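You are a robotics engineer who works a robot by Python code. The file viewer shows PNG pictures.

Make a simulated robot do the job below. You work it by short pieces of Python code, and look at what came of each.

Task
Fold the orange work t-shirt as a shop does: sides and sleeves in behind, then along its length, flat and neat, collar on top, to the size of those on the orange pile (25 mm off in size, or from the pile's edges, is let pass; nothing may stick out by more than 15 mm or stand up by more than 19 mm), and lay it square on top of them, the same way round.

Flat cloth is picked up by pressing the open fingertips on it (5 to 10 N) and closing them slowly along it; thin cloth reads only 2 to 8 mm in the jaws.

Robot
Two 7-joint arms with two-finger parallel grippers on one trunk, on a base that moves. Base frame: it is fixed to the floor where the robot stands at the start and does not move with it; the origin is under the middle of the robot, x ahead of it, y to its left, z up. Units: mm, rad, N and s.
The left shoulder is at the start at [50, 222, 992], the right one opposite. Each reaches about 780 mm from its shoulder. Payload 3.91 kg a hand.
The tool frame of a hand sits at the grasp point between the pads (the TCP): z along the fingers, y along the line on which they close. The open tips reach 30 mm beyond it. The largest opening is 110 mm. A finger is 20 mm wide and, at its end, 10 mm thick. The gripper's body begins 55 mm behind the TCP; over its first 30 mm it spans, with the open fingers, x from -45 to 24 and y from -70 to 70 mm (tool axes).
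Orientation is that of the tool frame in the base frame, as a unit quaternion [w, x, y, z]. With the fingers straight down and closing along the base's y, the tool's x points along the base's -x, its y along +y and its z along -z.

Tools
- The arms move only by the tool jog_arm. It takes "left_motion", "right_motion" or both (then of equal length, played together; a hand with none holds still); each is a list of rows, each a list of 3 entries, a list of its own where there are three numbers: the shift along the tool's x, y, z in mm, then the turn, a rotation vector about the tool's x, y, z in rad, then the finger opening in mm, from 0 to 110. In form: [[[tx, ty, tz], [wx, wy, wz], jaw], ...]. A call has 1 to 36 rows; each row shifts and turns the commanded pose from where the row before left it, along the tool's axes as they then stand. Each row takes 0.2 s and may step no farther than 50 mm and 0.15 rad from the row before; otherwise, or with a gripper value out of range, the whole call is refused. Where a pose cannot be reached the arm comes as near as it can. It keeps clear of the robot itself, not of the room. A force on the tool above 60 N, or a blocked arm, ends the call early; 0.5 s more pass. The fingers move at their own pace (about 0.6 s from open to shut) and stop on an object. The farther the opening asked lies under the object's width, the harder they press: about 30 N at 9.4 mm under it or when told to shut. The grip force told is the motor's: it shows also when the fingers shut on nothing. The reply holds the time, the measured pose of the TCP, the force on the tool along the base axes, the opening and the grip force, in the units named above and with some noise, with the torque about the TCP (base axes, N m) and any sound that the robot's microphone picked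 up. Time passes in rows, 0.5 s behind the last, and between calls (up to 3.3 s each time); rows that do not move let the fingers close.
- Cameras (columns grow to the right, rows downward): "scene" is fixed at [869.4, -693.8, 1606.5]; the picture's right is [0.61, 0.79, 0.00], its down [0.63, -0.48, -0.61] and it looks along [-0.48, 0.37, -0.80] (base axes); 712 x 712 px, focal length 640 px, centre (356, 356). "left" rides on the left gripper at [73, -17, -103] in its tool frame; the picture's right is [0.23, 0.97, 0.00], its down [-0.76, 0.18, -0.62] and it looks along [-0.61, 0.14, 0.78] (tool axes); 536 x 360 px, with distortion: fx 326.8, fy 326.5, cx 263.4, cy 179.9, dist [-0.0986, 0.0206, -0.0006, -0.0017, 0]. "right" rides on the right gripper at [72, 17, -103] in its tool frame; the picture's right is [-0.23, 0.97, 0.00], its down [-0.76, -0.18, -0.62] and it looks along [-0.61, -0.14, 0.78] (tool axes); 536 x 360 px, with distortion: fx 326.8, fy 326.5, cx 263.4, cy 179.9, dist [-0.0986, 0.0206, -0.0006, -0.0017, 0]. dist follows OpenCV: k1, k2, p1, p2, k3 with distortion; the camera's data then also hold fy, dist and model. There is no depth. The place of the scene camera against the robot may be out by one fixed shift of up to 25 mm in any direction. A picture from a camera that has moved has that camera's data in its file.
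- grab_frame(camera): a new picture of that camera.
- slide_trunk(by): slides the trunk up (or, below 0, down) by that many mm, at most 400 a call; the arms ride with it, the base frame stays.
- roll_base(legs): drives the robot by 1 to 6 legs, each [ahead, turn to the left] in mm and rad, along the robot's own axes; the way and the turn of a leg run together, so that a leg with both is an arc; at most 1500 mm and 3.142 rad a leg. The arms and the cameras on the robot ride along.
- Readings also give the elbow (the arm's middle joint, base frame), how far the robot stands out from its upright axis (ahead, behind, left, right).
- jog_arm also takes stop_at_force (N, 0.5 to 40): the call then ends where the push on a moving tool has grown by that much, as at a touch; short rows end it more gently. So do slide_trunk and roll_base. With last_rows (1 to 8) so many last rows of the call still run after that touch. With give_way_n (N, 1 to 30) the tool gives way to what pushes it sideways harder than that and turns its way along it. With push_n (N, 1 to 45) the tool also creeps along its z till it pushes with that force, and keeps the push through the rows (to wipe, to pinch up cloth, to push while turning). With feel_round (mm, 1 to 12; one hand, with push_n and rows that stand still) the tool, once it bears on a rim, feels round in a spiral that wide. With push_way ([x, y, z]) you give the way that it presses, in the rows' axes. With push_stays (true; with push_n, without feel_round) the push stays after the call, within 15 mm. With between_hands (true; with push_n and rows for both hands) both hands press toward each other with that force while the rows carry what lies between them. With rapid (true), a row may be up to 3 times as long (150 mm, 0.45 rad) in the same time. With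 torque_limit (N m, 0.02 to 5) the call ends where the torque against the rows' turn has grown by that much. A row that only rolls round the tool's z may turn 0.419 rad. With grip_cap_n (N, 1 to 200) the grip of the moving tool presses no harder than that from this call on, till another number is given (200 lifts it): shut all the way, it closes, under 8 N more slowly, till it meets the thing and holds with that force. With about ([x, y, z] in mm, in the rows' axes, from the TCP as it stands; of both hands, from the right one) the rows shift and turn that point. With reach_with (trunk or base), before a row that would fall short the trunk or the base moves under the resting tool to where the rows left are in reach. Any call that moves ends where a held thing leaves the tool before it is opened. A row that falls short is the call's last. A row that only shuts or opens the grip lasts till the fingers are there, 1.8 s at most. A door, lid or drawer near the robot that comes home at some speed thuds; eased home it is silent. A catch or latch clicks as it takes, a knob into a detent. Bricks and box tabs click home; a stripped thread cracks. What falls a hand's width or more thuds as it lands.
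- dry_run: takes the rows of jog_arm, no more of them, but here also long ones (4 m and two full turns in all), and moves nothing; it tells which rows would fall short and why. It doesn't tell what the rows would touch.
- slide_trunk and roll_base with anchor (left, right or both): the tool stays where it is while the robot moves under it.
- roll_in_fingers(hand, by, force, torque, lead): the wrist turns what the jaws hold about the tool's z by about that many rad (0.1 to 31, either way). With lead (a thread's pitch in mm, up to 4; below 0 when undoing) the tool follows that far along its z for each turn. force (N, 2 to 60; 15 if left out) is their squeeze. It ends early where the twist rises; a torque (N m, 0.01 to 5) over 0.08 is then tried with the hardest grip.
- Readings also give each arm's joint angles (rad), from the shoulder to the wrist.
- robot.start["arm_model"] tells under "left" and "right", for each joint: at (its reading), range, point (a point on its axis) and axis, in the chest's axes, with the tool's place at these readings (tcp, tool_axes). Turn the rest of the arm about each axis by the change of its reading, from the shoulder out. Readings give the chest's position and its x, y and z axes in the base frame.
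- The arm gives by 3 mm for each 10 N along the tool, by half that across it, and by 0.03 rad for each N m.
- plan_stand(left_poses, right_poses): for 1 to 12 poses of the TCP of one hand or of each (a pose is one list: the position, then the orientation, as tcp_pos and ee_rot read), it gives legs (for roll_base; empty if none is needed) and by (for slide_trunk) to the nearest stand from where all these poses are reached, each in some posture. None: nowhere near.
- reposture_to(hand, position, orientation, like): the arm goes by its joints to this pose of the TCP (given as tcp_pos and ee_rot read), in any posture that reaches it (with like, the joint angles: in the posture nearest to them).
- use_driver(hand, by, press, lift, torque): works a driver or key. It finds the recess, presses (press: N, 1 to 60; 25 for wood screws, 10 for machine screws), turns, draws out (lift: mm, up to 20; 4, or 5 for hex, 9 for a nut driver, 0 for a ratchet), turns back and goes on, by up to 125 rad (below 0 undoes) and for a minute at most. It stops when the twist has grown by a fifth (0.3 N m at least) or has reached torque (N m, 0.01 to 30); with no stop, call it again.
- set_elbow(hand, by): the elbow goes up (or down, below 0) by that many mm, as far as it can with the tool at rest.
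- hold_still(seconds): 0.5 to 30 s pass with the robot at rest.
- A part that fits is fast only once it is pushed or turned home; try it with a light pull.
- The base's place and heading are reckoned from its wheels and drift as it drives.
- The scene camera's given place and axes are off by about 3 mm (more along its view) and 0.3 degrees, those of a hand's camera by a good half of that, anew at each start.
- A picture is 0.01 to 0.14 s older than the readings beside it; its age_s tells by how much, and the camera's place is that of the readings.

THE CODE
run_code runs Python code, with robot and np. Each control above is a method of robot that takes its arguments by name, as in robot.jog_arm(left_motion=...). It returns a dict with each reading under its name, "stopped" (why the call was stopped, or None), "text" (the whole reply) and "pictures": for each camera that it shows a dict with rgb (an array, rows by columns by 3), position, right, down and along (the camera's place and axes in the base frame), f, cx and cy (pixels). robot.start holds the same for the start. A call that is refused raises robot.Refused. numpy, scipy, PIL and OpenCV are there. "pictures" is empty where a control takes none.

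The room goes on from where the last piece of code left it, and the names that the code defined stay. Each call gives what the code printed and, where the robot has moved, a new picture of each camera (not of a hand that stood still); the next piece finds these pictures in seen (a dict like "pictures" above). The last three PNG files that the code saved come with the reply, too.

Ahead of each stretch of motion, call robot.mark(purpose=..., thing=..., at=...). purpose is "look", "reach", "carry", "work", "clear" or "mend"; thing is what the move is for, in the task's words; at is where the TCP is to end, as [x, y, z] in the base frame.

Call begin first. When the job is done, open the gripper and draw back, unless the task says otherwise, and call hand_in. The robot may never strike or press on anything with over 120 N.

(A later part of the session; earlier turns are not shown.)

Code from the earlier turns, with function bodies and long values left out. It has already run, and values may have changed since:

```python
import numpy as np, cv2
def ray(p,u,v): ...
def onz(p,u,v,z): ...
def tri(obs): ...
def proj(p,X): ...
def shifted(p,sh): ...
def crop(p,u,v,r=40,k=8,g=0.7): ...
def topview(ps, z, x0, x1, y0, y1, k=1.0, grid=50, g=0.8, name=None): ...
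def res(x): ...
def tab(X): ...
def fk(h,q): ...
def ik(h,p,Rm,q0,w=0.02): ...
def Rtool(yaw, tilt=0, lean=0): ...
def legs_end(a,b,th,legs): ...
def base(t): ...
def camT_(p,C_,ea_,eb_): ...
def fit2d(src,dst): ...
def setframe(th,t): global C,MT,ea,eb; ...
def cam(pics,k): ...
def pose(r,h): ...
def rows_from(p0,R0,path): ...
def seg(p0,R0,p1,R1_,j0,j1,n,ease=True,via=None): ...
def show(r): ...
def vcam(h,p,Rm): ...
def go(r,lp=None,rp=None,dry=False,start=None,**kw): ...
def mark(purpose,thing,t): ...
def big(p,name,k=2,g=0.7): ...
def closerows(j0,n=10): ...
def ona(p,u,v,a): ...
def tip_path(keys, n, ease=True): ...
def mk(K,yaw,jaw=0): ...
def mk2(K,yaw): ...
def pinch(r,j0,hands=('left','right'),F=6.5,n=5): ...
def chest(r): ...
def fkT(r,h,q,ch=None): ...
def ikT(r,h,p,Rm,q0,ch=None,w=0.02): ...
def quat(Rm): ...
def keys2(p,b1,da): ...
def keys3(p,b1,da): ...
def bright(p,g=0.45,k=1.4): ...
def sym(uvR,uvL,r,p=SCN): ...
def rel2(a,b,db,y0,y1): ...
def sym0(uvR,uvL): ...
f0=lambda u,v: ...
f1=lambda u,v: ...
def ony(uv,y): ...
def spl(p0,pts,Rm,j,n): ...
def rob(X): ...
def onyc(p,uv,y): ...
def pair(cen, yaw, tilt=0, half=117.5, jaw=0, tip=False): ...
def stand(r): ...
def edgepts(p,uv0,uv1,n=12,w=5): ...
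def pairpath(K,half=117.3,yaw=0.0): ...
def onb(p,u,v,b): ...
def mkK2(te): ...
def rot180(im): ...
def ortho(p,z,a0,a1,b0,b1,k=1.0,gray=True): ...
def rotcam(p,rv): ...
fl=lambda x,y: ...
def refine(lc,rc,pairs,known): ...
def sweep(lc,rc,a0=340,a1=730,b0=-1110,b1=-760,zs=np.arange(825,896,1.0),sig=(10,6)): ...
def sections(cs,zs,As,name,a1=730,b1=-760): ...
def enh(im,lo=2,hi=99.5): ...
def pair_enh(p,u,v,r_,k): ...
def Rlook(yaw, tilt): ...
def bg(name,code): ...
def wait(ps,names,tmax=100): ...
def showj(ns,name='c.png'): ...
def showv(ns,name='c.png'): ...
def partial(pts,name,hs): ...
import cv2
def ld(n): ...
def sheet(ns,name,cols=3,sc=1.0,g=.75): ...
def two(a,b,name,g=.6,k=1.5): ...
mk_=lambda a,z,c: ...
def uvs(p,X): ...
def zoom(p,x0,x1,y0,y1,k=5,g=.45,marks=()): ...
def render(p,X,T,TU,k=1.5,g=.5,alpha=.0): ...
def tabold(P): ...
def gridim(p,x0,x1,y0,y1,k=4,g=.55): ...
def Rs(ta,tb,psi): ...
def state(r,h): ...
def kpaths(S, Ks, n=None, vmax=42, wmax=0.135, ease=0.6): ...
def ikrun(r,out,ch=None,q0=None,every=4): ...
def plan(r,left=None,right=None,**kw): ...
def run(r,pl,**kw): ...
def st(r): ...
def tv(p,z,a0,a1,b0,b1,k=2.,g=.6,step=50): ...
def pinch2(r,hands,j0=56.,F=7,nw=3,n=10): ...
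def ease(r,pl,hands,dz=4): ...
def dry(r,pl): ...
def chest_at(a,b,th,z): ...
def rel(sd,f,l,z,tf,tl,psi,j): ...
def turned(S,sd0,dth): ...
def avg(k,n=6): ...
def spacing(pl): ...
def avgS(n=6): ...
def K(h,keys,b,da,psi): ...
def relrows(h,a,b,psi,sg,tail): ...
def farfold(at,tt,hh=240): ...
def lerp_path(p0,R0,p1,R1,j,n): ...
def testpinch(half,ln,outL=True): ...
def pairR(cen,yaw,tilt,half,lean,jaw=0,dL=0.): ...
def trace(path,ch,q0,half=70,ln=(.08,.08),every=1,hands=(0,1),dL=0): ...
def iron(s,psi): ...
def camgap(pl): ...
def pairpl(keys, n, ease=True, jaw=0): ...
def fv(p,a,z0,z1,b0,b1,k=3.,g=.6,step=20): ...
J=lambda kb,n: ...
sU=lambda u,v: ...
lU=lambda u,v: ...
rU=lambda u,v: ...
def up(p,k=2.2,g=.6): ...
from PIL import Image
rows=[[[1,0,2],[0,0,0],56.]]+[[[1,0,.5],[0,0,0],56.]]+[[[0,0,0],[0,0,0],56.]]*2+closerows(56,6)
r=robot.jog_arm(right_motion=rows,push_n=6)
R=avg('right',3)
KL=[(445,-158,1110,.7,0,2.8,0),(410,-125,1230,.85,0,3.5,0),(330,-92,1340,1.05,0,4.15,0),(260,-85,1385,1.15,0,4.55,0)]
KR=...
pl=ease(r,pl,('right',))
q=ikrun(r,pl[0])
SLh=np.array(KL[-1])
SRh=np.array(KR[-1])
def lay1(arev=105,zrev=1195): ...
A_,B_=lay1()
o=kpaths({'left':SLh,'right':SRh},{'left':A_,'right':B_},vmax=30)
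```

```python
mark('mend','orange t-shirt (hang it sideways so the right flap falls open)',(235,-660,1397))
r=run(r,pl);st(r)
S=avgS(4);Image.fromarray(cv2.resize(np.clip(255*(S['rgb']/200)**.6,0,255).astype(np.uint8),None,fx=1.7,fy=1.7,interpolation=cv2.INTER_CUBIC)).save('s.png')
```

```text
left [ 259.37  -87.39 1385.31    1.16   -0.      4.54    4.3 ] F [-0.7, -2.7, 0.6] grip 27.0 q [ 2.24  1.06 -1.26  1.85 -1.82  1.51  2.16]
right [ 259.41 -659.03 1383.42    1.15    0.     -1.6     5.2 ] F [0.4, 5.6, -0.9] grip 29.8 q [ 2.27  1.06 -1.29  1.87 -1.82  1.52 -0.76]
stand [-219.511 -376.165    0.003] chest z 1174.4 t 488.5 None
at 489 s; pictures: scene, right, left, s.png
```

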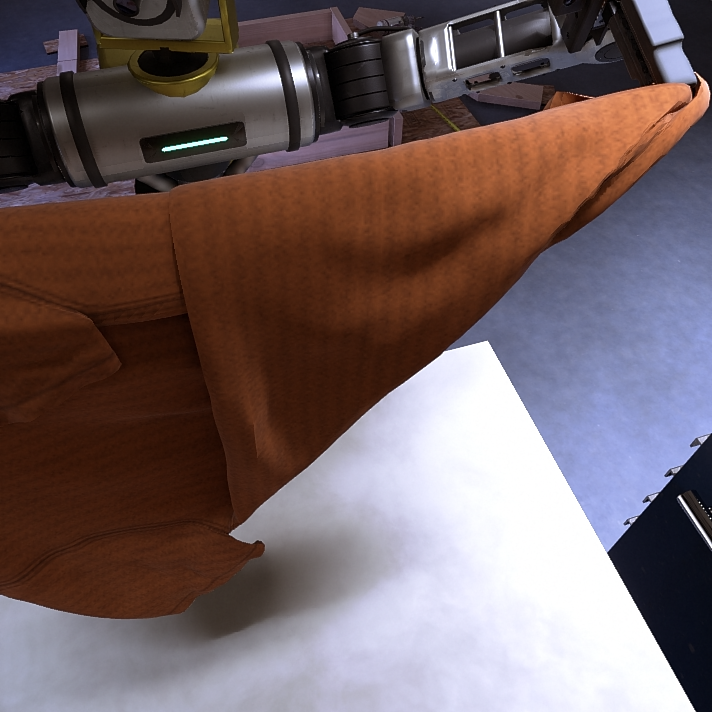

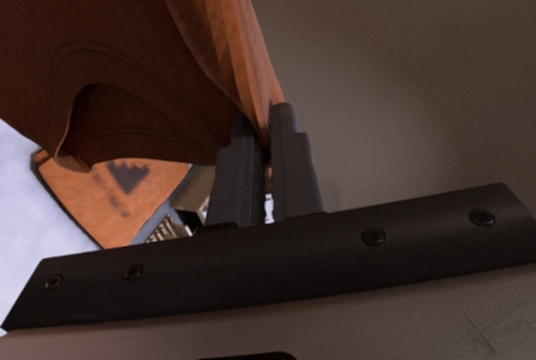

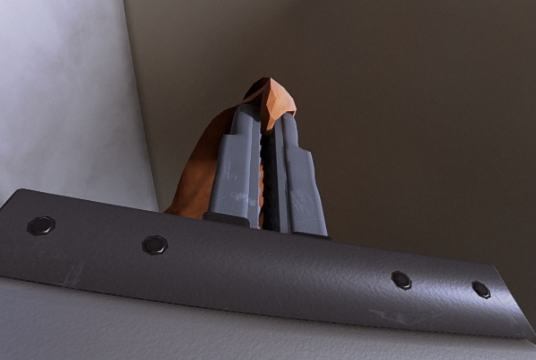

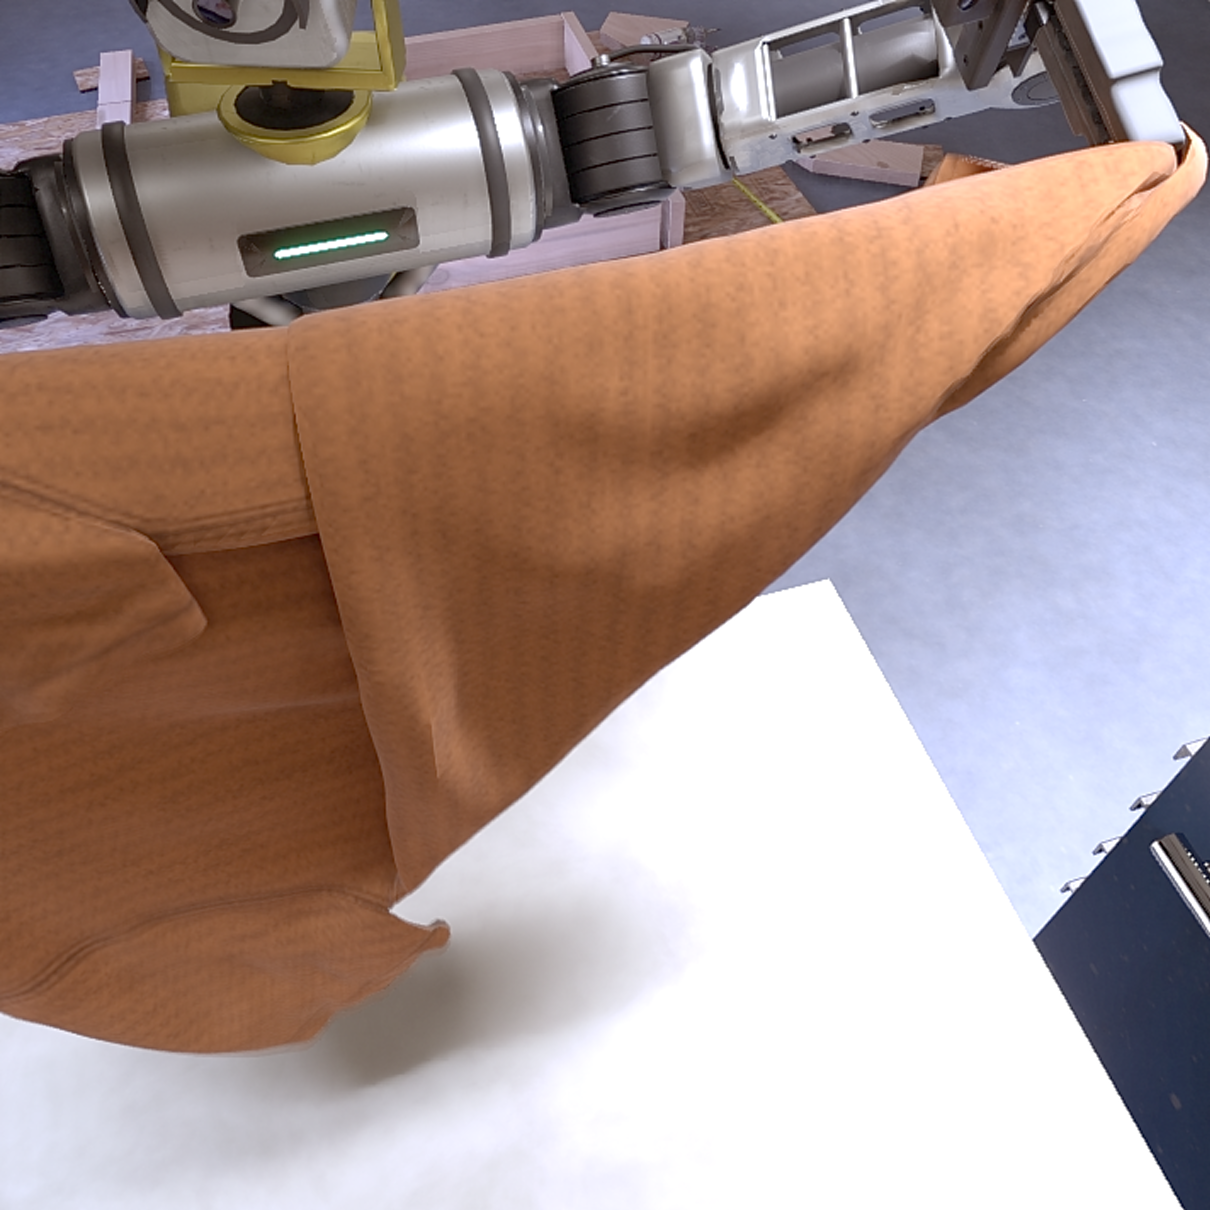

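```python
for nm,(u,v) in dict(cross=(171,190),bit1=(558,92),bit2=(590,97),armpit=(232,532),tip=(262,548),low=(180,617),hand=(700,88)).items():
    print(nm,np.round(ona(S,u,v,259)),np.round(ona(S,u,v,240)))
KL=[(235,-115,1280,1.05,-.05,4.65,0),(195,-215,1085,.8,-.2,4.75,0)]
KR=[(285,-645,1415,1.2,0,-1.6,0),(320,-625,1440,1.25,0,-1.6,0)]
pl=plan(r,left=KL,right=KR,vmax=40);q=ikrun(r,pl[0]);print(spacing(pl));dry(r,pl)
```

```text
cross [ 259. -403. 1389.] [ 240. -404. 1375.]
bit1 [ 259. -180. 1407.] [ 240. -167. 1394.]
bit2 [ 259. -157. 1399.] [ 240. -142. 1386.]
armpit [ 259. -440.  947.] [ 240. -443.  904.]
tip [ 259. -415.  880.] [ 240. -416.  833.]
low [ 259. -542.  734.] [ 240. -551.  677.]
hand [ 259.  -79. 1392.] [ 240.  -58. 1378.]
left 11 rows, worst err 4.2 end q [ 1.42  1.05 -1.11  2.49 -2.09  1.49  2.98] min elbow 1.91 j5 -2.09..-1.80 j7 2.21..2.98
right 11 rows, worst err 0.0 end q [ 2.27  0.83 -1.32  1.6  -1.94  1.42 -0.79] min elbow 1.60 j5 -1.94..-1.83 j7 -0.79..-0.76
[567, 560, 554, 549, 547, 546, 547, 549, 552, 555, 557]
every row is in reach
at 490 s; pictures: scene
```

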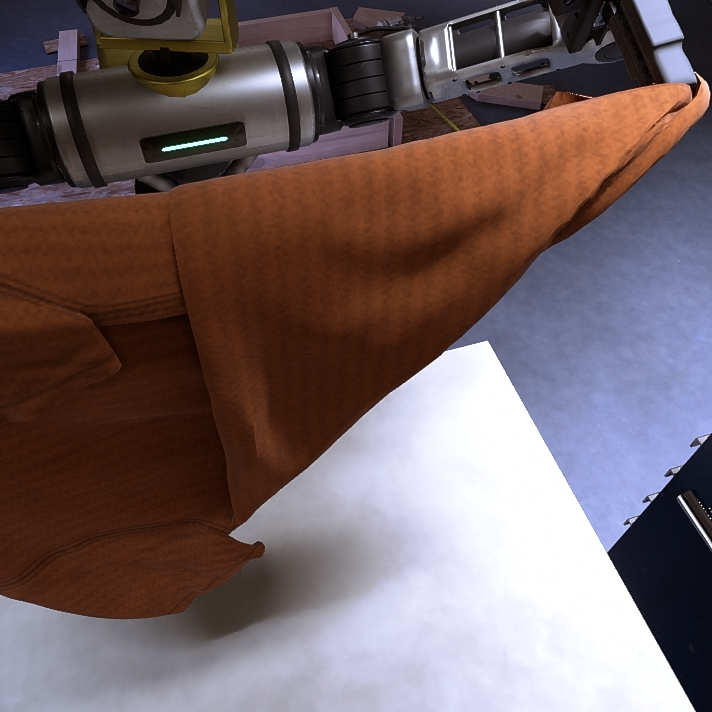

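```python
KL=[(250,-118,1280,1.05,-.05,4.55,0),(235,-220,1080,.75,-.15,4.55,0)]
KR=[(295,-645,1415,1.2,0,-1.6,0),(335,-625,1440,1.25,0,-1.6,0)]
pl=plan(r,left=KL,right=KR,vmax=40);q=ikrun(r,pl[0]);print(spacing(pl));d=go(r,pl[0]['left'],pl[0]['right'],dry=True)
if 'every row' in d['text']:
    mark('mend','orange t-shirt (tilt its top edge so the draped hem corner slides off)',(215,-215,1102))
    r=run(r,pl);st(r)
    S=avgS(4);Image.fromarray(cv2.resize(np.clip(255*(S['rgb']/200)**.6,0,255).astype(np.uint8),None,fx=1.7,fy=1.7,interpolation=cv2.INTER_CUBIC)).save('s.png')
```

```text
left 11 rows, worst err 0.0 end q [ 1.79  0.99 -1.54  2.33 -2.04  1.34  2.81] min elbow 1.90 j5 -2.04..-1.82 j7 2.20..2.81
right 11 rows, worst err 0.0 end q [ 2.26  0.81 -1.33  1.55 -1.96  1.39 -0.81] min elbow 1.55 j5 -1.96..-1.83 j7 -0.81..-0.76
[566, 559, 552, 546, 542, 541, 541, 544, 547, 549, 551]
every row is in reach
left [ 235.52 -219.6  1079.26    0.75   -0.15    4.56    4.3 ] F [-1.1, 1.2, 2.0] grip 27.3 q [ 1.81  0.99 -1.56  2.33 -2.04  1.33  2.83]
right [ 335.87 -625.08 1437.74    1.24   -0.     -1.6     5.2 ] F [-2.5, 2.8, -3.7] grip 30.2 q [ 2.25  0.8  -1.32  1.54 -1.96  1.4  -0.82]
stand [-219.417 -376.133    0.003] chest z 1174.2 t 492.2 None
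at 493 s; pictures: scene, right, left, s.png
```

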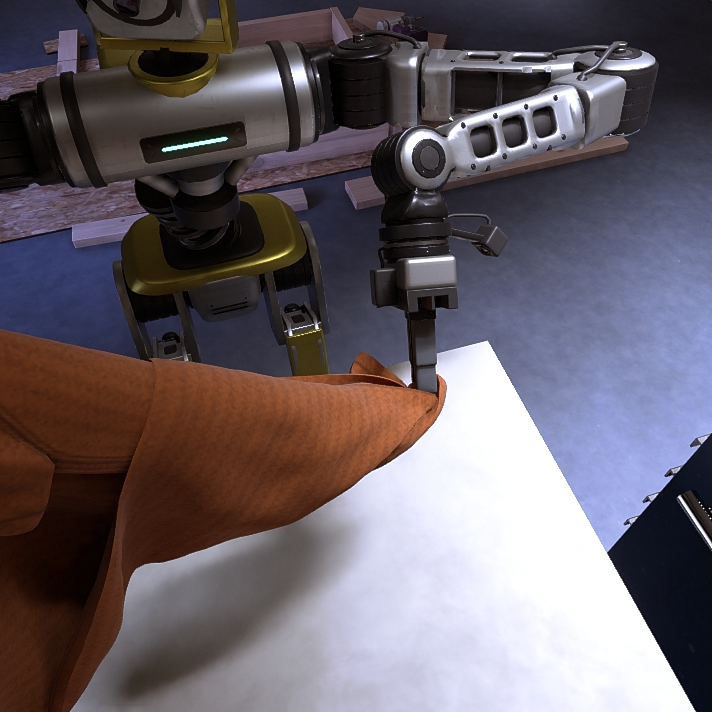

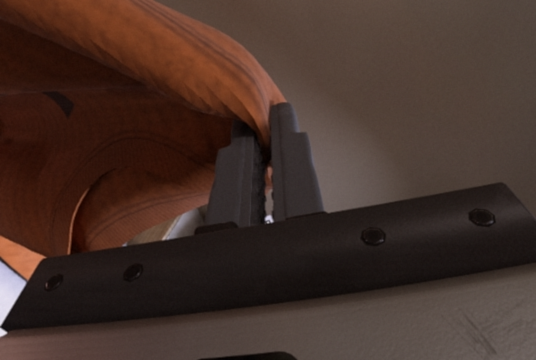

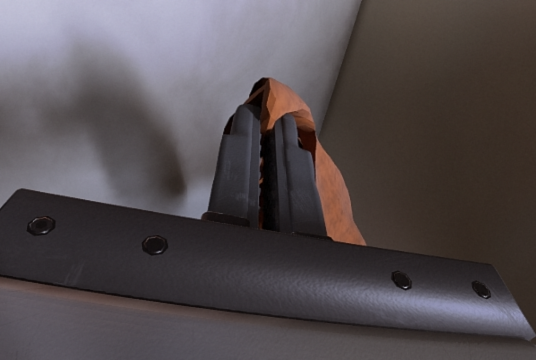

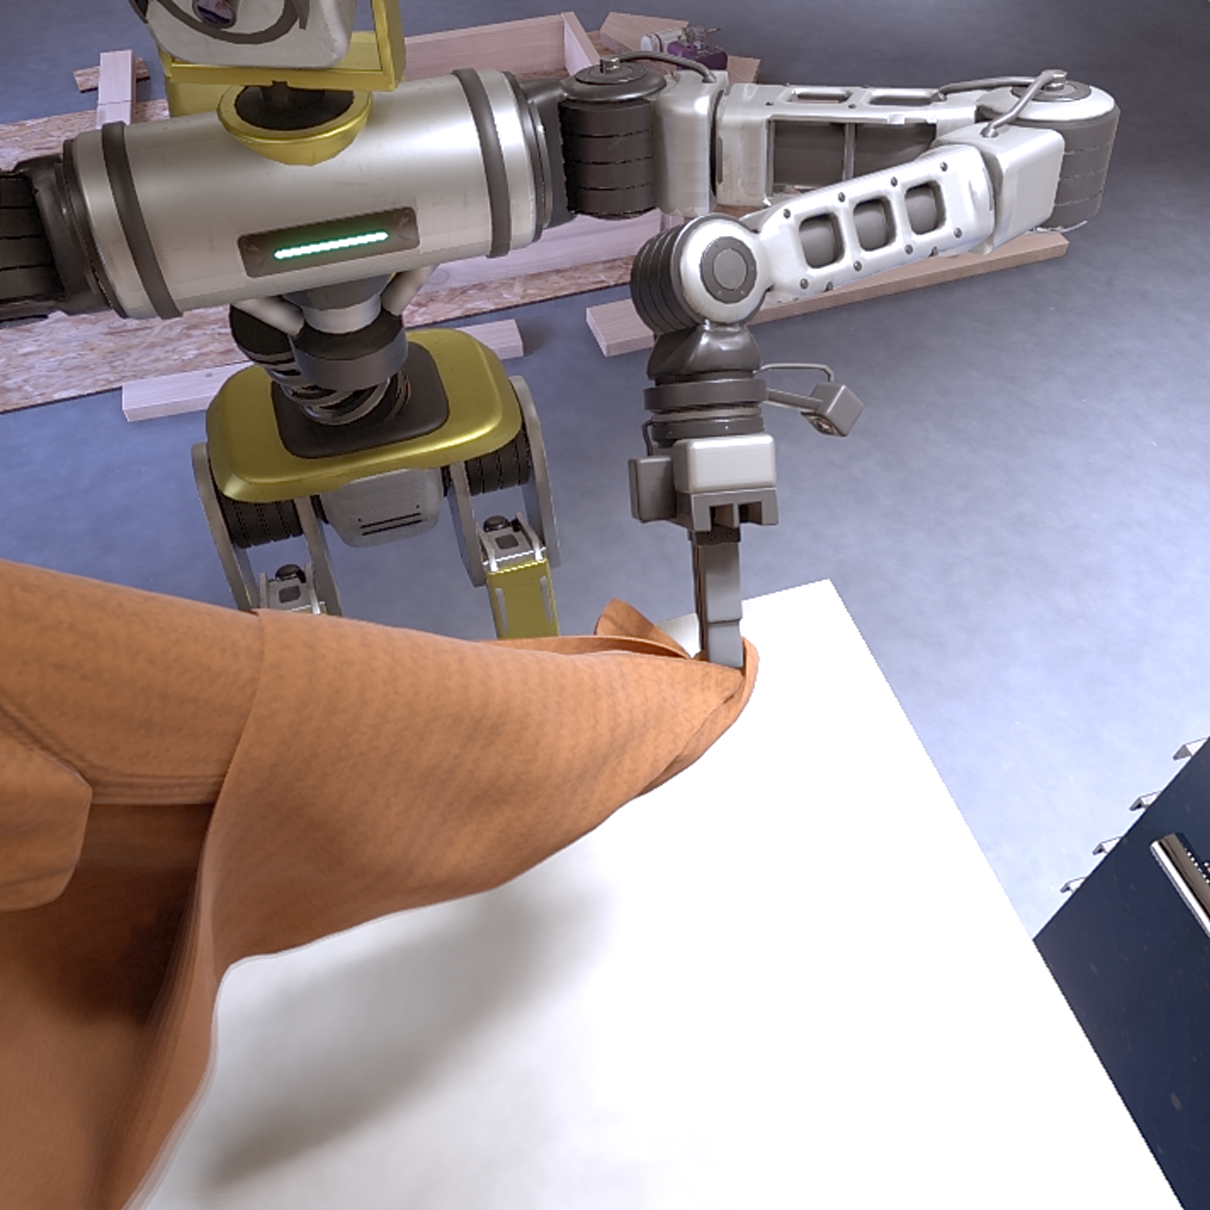

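```python
KL=[(250,-310,990,.65,-.2,4.45,0),(275,-430,935,.6,-.25,4.3,0)]
KR=[(345,-575,1465,1.3,0,-1.6,0),(350,-520,1480,1.35,0,-1.6,0)]
pl=plan(r,left=KL,right=KR,vmax=40);q=ikrun(r,pl[0]);print(spacing(pl));d=go(r,pl[0]['left'],pl[0]['right'],dry=True)
if 'every row' in d['text'] and max(spacing(pl))<568:
    mark('mend','orange t-shirt (tilt its top edge so the draped hem corner slides off)',(258,-423,959))
    r=run(r,pl);st(r)
    S=avgS(4);Image.fromarray(cv2.resize(np.clip(255*(S['rgb']/200)**.6,0,255).astype(np.uint8),None,fx=1.7,fy=1.7,interpolation=cv2.INTER_CUBIC)).save('s.png')
```

```text
left 9 rows, worst err 0.0 end q [ 1.52  0.26 -1.73  1.78 -2.29  1.18  2.87] min elbow 1.78 j5 -2.29..-2.08 j7 2.85..2.93
right 9 rows, worst err 0.0 end q [ 2.29  0.51 -1.35  1.4  -2.09  1.38 -0.66] min elbow 1.40 j5 -2.09..-1.97 j7 -0.81..-0.66
[550, 551, 552, 552, 552, 553, 555, 556, 557]
every row is in reach
left [ 274.3  -429.37  935.22    0.6    -0.25    4.3     4.3 ] F [-1.5, 0.5, 2.7] grip 27.4 q [ 1.48  0.26 -1.68  1.79 -2.31  1.22  2.83]
right [ 350.73 -520.48 1480.43    1.35   -0.01   -1.61    5.5 ] F [-2.4, 1.5, -5.1] grip 30.0 q [ 2.31  0.51 -1.37  1.39 -2.08  1.38 -0.66]
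stand [-219.417 -376.133    0.003] chest z 1173.5 t 496.3 None
at 497 s; pictures: scene, right, left, s.png
```

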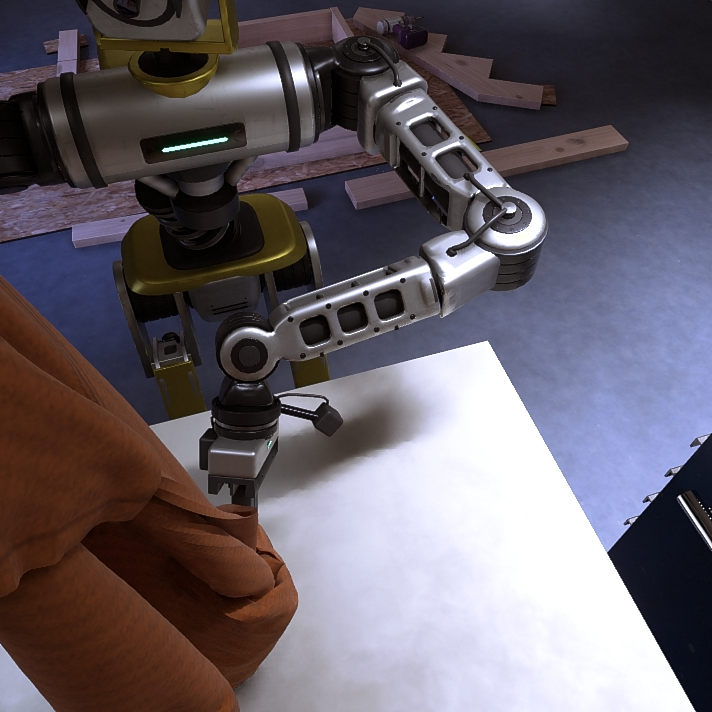

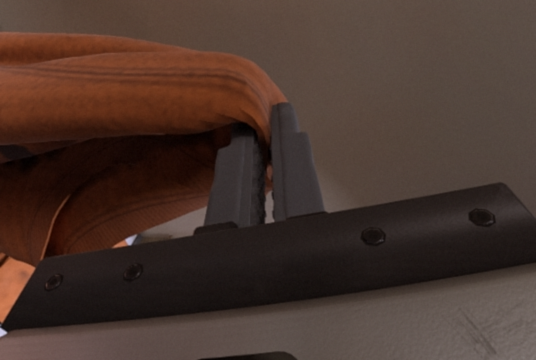

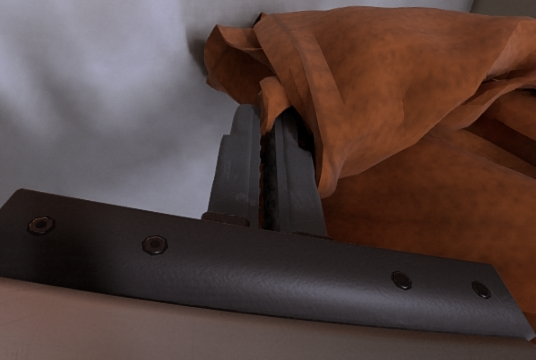

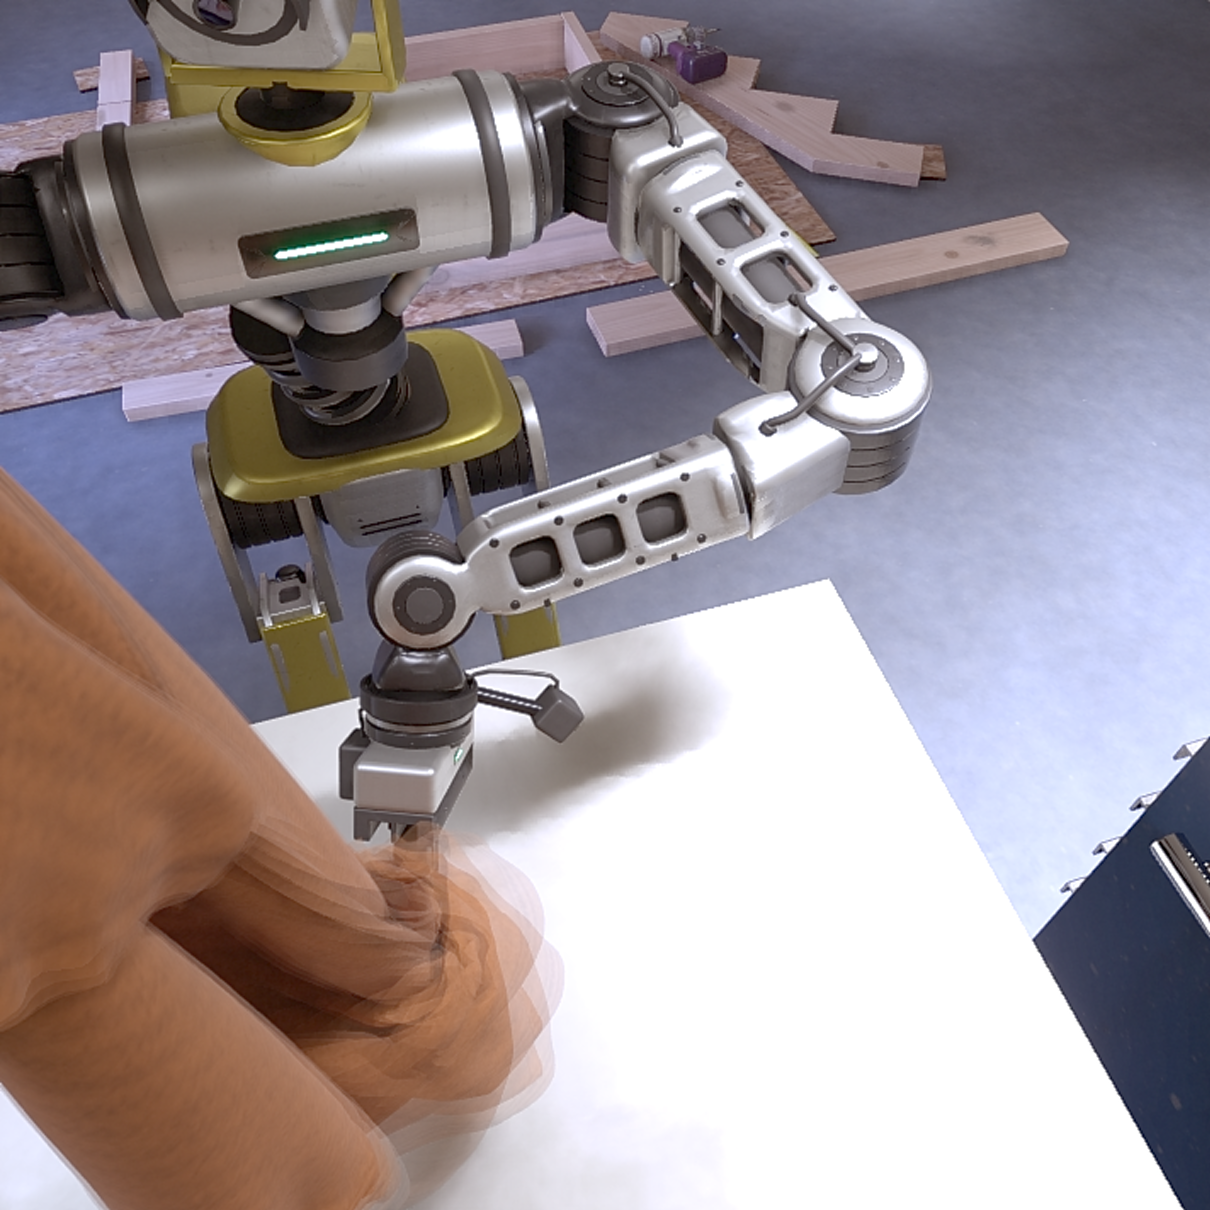

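```python
S=avgS(4);Image.fromarray(cv2.resize(np.clip(255*(S['rgb'][330:712,0:420]/200)**.6,0,255).astype(np.uint8),None,fx=3,fy=3,interpolation=cv2.INTER_CUBIC)).save('s.png')
L=avg('left',3)
Image.fromarray(cv2.resize(np.clip(255*(L['rgb']/170)**.6,0,255).astype(np.uint8),None,fx=2.3,fy=2.3,interpolation=cv2.INTER_CUBIC)).save('s2.png')
```

```text
at 499 s; pictures: s.png, s2.png
```

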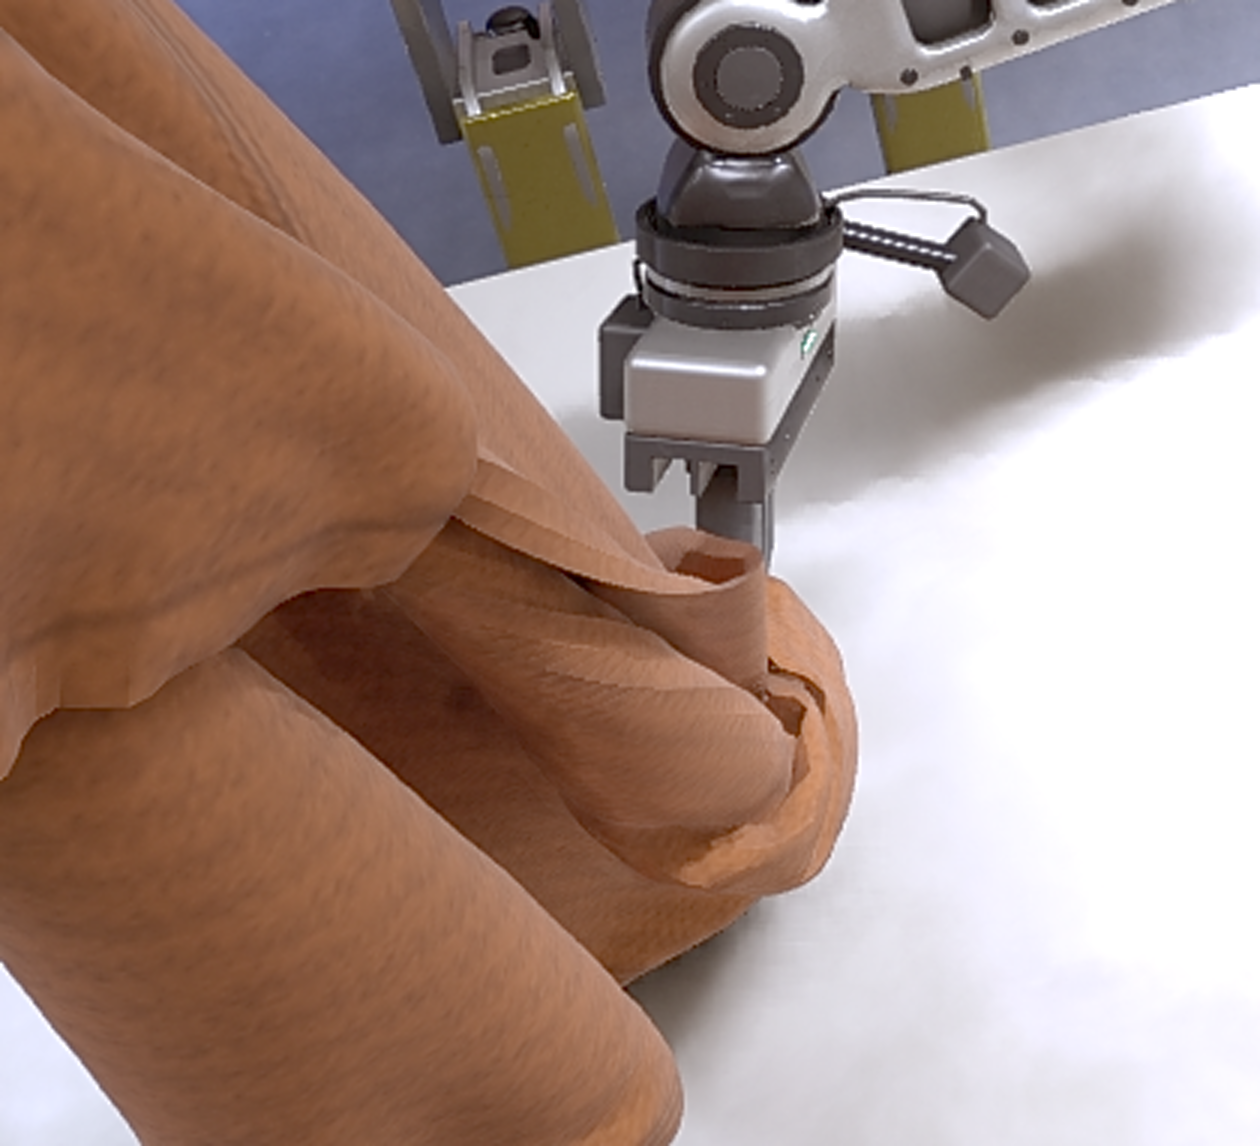

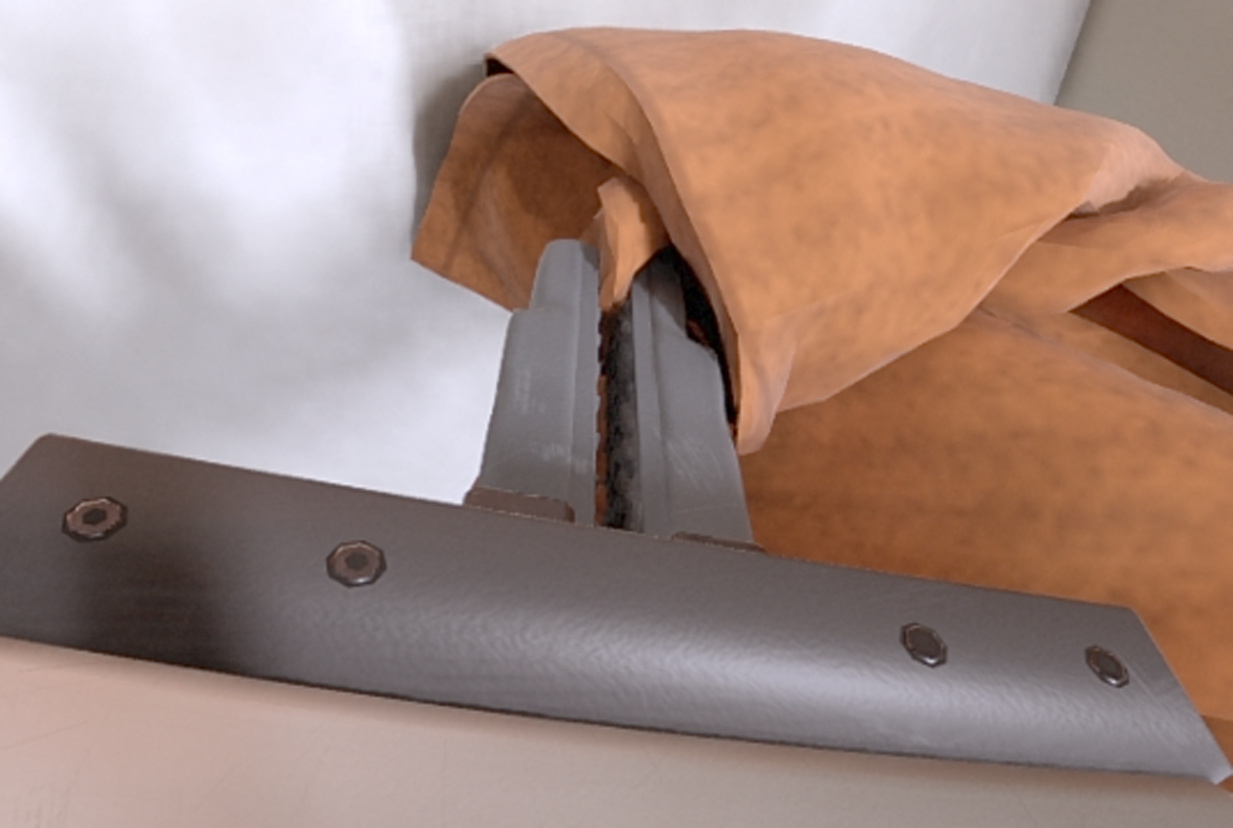

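```python
KL=[(255,-315,990,.65,-.2,4.42,0),(245,-215,1090,.78,-.14,4.55,0),(255,-120,1270,1.03,-.05,4.7,0),(260,-95,1375,1.15,0,4.75,0)]
KR=[(342,-575,1463,1.3,0,-1.6,0),(325,-622,1438,1.25,0,-1.6,0),(288,-648,1405,1.2,0,-1.6,0),(260,-657,1375,1.15,0,-1.6,0)]
pl=plan(r,left=KL,right=KR,vmax=40);q=ikrun(r,pl[0]);print(spacing(pl));d=go(r,pl[0]['left'],pl[0]['right'],dry=True)
if 'every row' in d['text'] and max(spacing(pl))<568:
    mark('mend','orange t-shirt (hang it sideways, spread out)',(233,-95,1387))
    r=run(r,pl);r=robot.hold_still(seconds=.8);st(r)
    S=avgS(4);Image.fromarray(cv2.resize(np.clip(255*(S['rgb']/200)**.6,0,255).astype(np.uint8),None,fx=1.7,fy=1.7,interpolation=cv2.INTER_CUBIC)).save('s.png')
```

```text
left 19 rows, worst err 0.0 end q [ 2.18  1.05 -1.21  1.89 -1.85  1.54  2.4 ] min elbow 1.84 j5 -2.31..-1.84 j7 2.40..2.87
right 19 rows, worst err 0.0 end q [ 2.27  1.07 -1.31  1.89 -1.82  1.51 -0.74] min elbow 1.40 j5 -2.07..-1.82 j7 -0.79..-0.67
[556, 553, 551, 549, 547, 546, 544, 543, 541, 540, 539, 540, 542, 545, 548, 551, 555, 559, 562]
every row is in reach
left [ 261.14  -96.51 1375.33    1.15    0.      4.75    4.1 ] F [-2.4, -0.5, 0.5] grip 26.4 q [ 2.17  1.04 -1.2   1.88 -1.85  1.55  2.4 ]
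right [ 260.72 -656.32 1374.74    1.16    0.01   -1.59    5.2 ] F [-0.5, 3.4, -1.3] grip 29.8 q [ 2.24  1.08 -1.29  1.91 -1.83  1.5  -0.74]
stand [-219.417 -376.133    0.003] chest z 1174.9 t 504.4 None
at 505 s; pictures: scene, right, left, s.png
```

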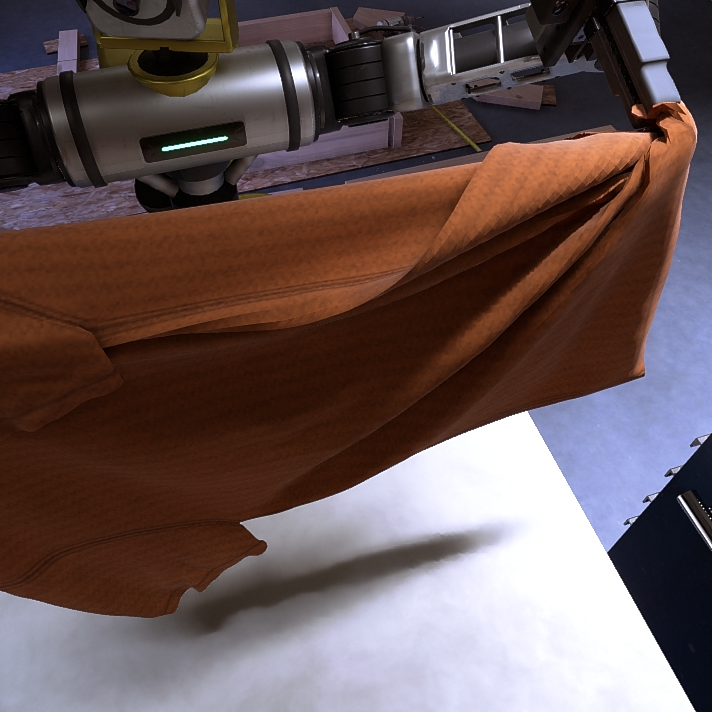

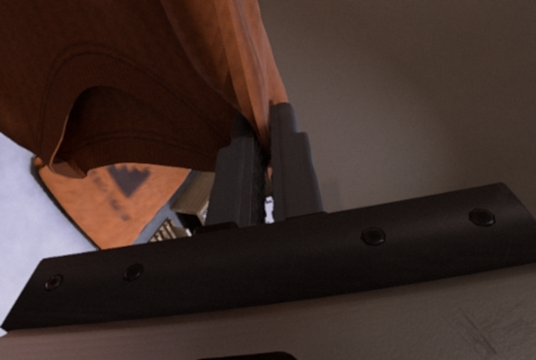

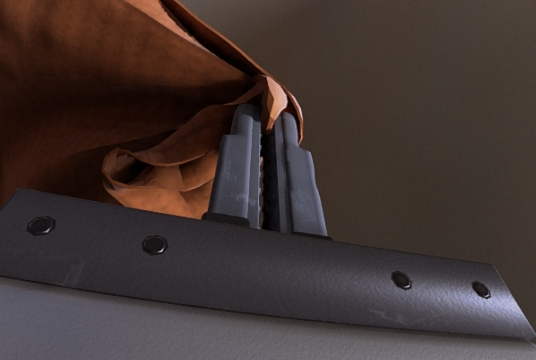

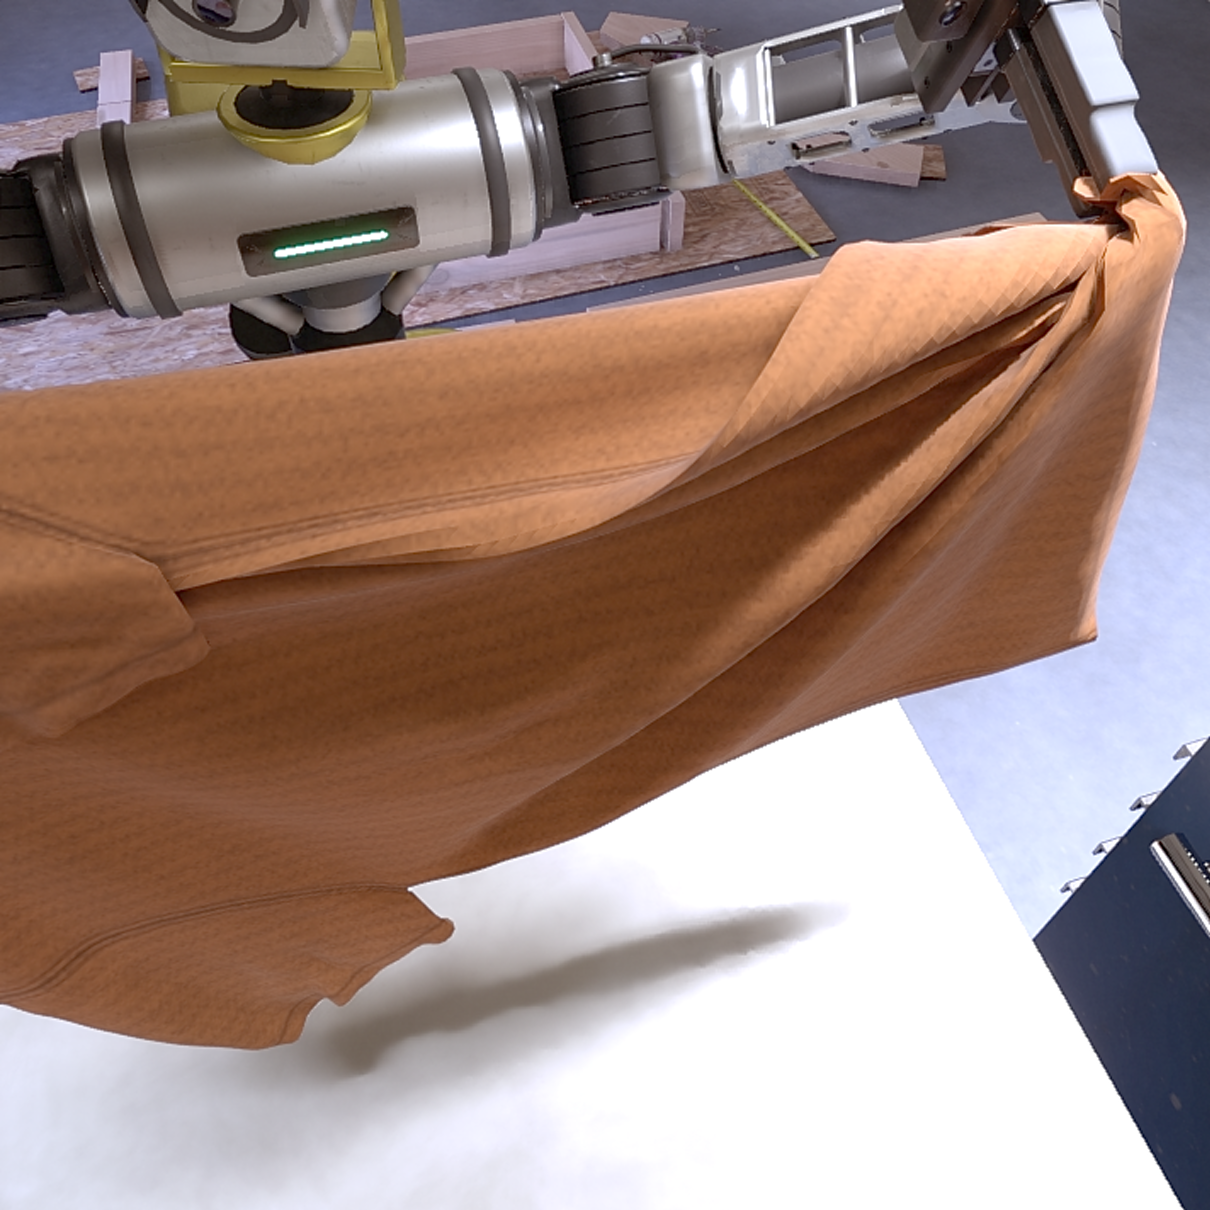

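```python
for nm,(u,v) in dict(Rhem=(645,376),mid=(415,452),armpit=(240,522),cuffin=(266,548),low=(170,616),sh=(0,590),hand=(680,110)).items():
    print(nm,[np.round(ona(S,u,v,a)) for a in(260,280,300)])
R=avg('right',3);L=avg('left',3)
Image.fromarray(np.vstack([cv2.resize(np.clip(255*(X['rgb']/150)**.6,0,255).astype(np.uint8),None,fx=1.8,fy=1.8,interpolation=cv2.INTER_CUBIC) for X in(L,R)])).save('s2.png')
```

```text
Rhem [array([ 260.,   25., 1044.]), array([ 280.,   -4., 1083.]), array([ 300.,  -32., 1121.])]
mid [array([ 260., -237., 1016.]), array([ 280., -248., 1056.]), array([ 300., -258., 1097.])]
armpit [array([ 260., -428.,  968.]), array([ 280., -426., 1012.]), array([ 300., -423., 1056.])]
cuffin [array([ 260., -411.,  880.]), array([ 280., -409.,  929.]), array([ 300., -408.,  979.])]
low [array([ 260., -551.,  752.]), array([ 280., -540.,  810.]), array([ 300., -529.,  869.])]
sh [array([ 260., -666.,  968.]), array([ 280., -647., 1012.]), array([ 300., -628., 1056.])]
hand [array([ 260.,  -88., 1379.]), array([ 280., -109., 1395.]), array([ 300., -129., 1410.])]
at 505 s; pictures: s2.png
```

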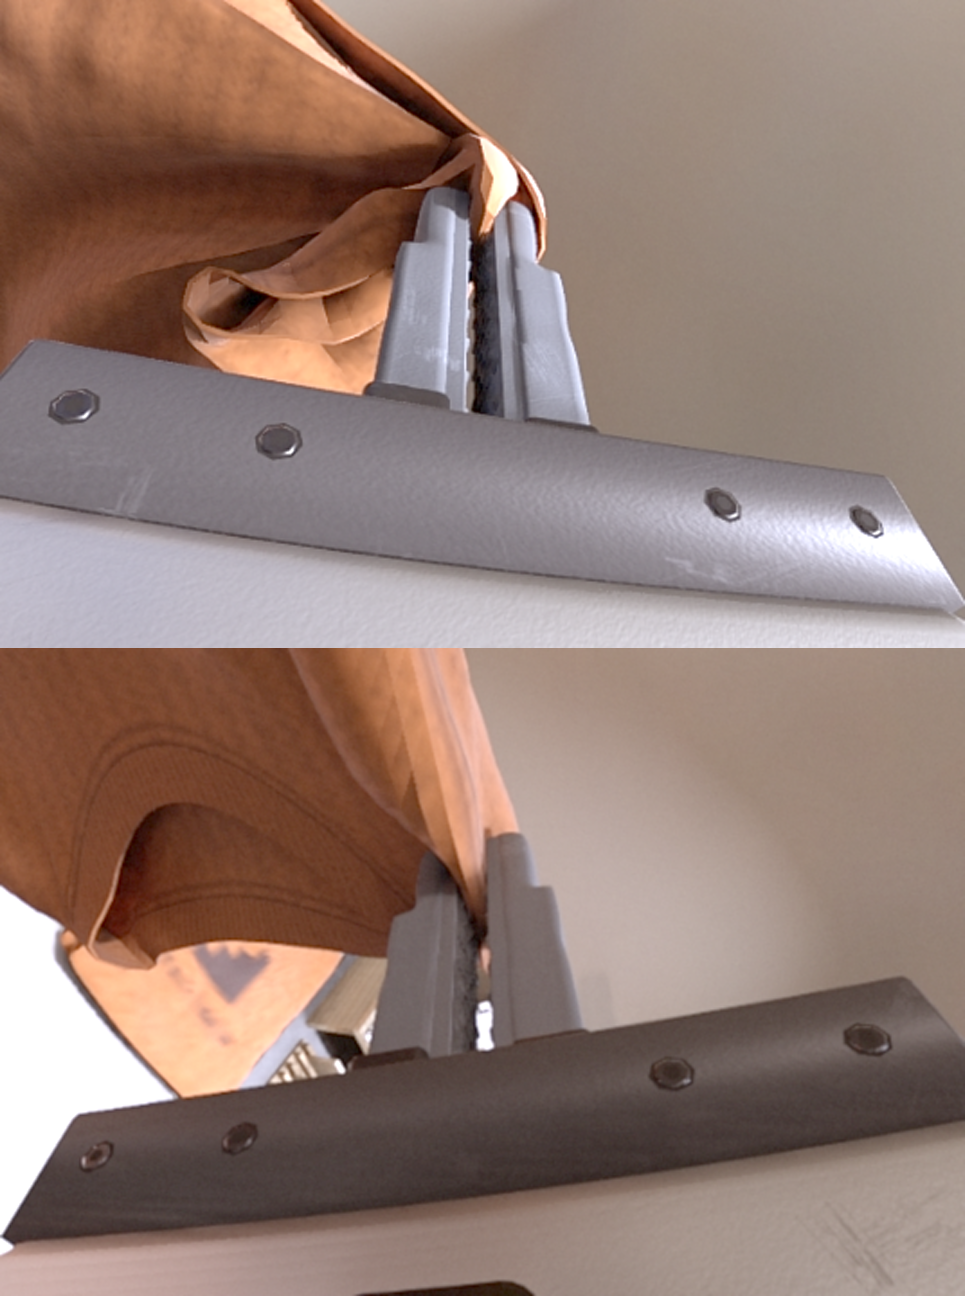

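```python
KR=[(240,-682,1338,1.1,0,-1.6,0),(170,-690,1268,.9,0,-1.6,0),(100,-691,1205,.65,0,-1.6,0),(122,-691,1170,.6,0,-1.6,0),(250,-691,1046,.5,0,-1.6,0),(380,-691,922,.6,0,-1.6,0),(488,-691,820,.85,0,-1.6,0)]
KL=[(240,-122,1300,1.05,0,4.7,0),(170,-130,1225,.85,0,4.65,0),(100,-131,1160,.55,0,4.6,0),(122,-131,1125,.5,0,4.6,0),(250,-131,1001,.45,0,4.6,0),(375,-131,884,.5,0,4.6,0),(445,-131,820,.6,0,4.6,0)]
pl=plan(r,left=KL,right=KR,vmax=32);q=ikrun(r,pl[0]);print(spacing(pl));dry(r,pl)
```

```text
left 35 rows, worst err 0.0 end q [ 1.29  0.57 -1.68  1.08 -2.11  0.75  2.25] min elbow 1.08 j5 -2.11..-1.33 j7 2.25..2.66
right 35 rows, worst err 0.0 end q [ 1.24  0.62 -1.73  0.92 -2.27  0.39 -0.67] min elbow 0.92 j5 -2.27..-1.32 j7 -0.76..-0.66
[560, 560, 560, 561, 561, 562, 562, 562, 562, 562, 562, 562, 562, 562, 562, 562, 562, 562, 562, 562, 562, 562, 562, 562, 562, 561, 561, 561, 561, 561, 561, 561, 561, 561, 562]
every row is in reach
at 505 s; pictures: scene
```

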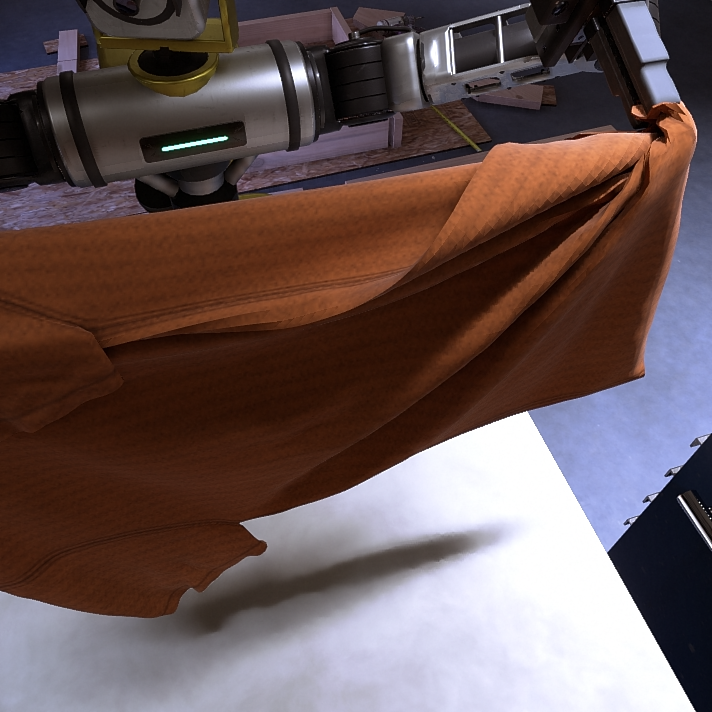

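```python
mark('mend','orange t-shirt (lay it face up on the table)',(465,-691,840))
pl=plan(r,left=KL[:3],right=KR[:3],vmax=30)
r=run(r,pl);st(r)
S=avgS(4);Image.fromarray(cv2.resize(np.clip(255*(S['rgb'][100:650]/200)**.6,0,255).astype(np.uint8),None,fx=1.8,fy=1.8,interpolation=cv2.INTER_CUBIC)).save('s.png')
```

```text
left [  99.42 -131.05 1159.94    0.56    0.      4.6     4.1 ] F [-1.7, -1.7, -0.4] grip 26.9 q [ 2.1   1.27 -1.24  2.46 -1.33  1.77  2.67]
right [  98.8  -689.47 1205.12    0.65    0.     -1.6     4.9 ] F [0.4, 2.9, -0.5] grip 30.1 q [ 2.2   1.49 -1.19  2.35 -1.32  1.83 -0.64]
stand [-219.417 -376.133    0.003] chest z 1173.5 t 508.4 None
at 509 s; pictures: scene, right, left, s.png
```

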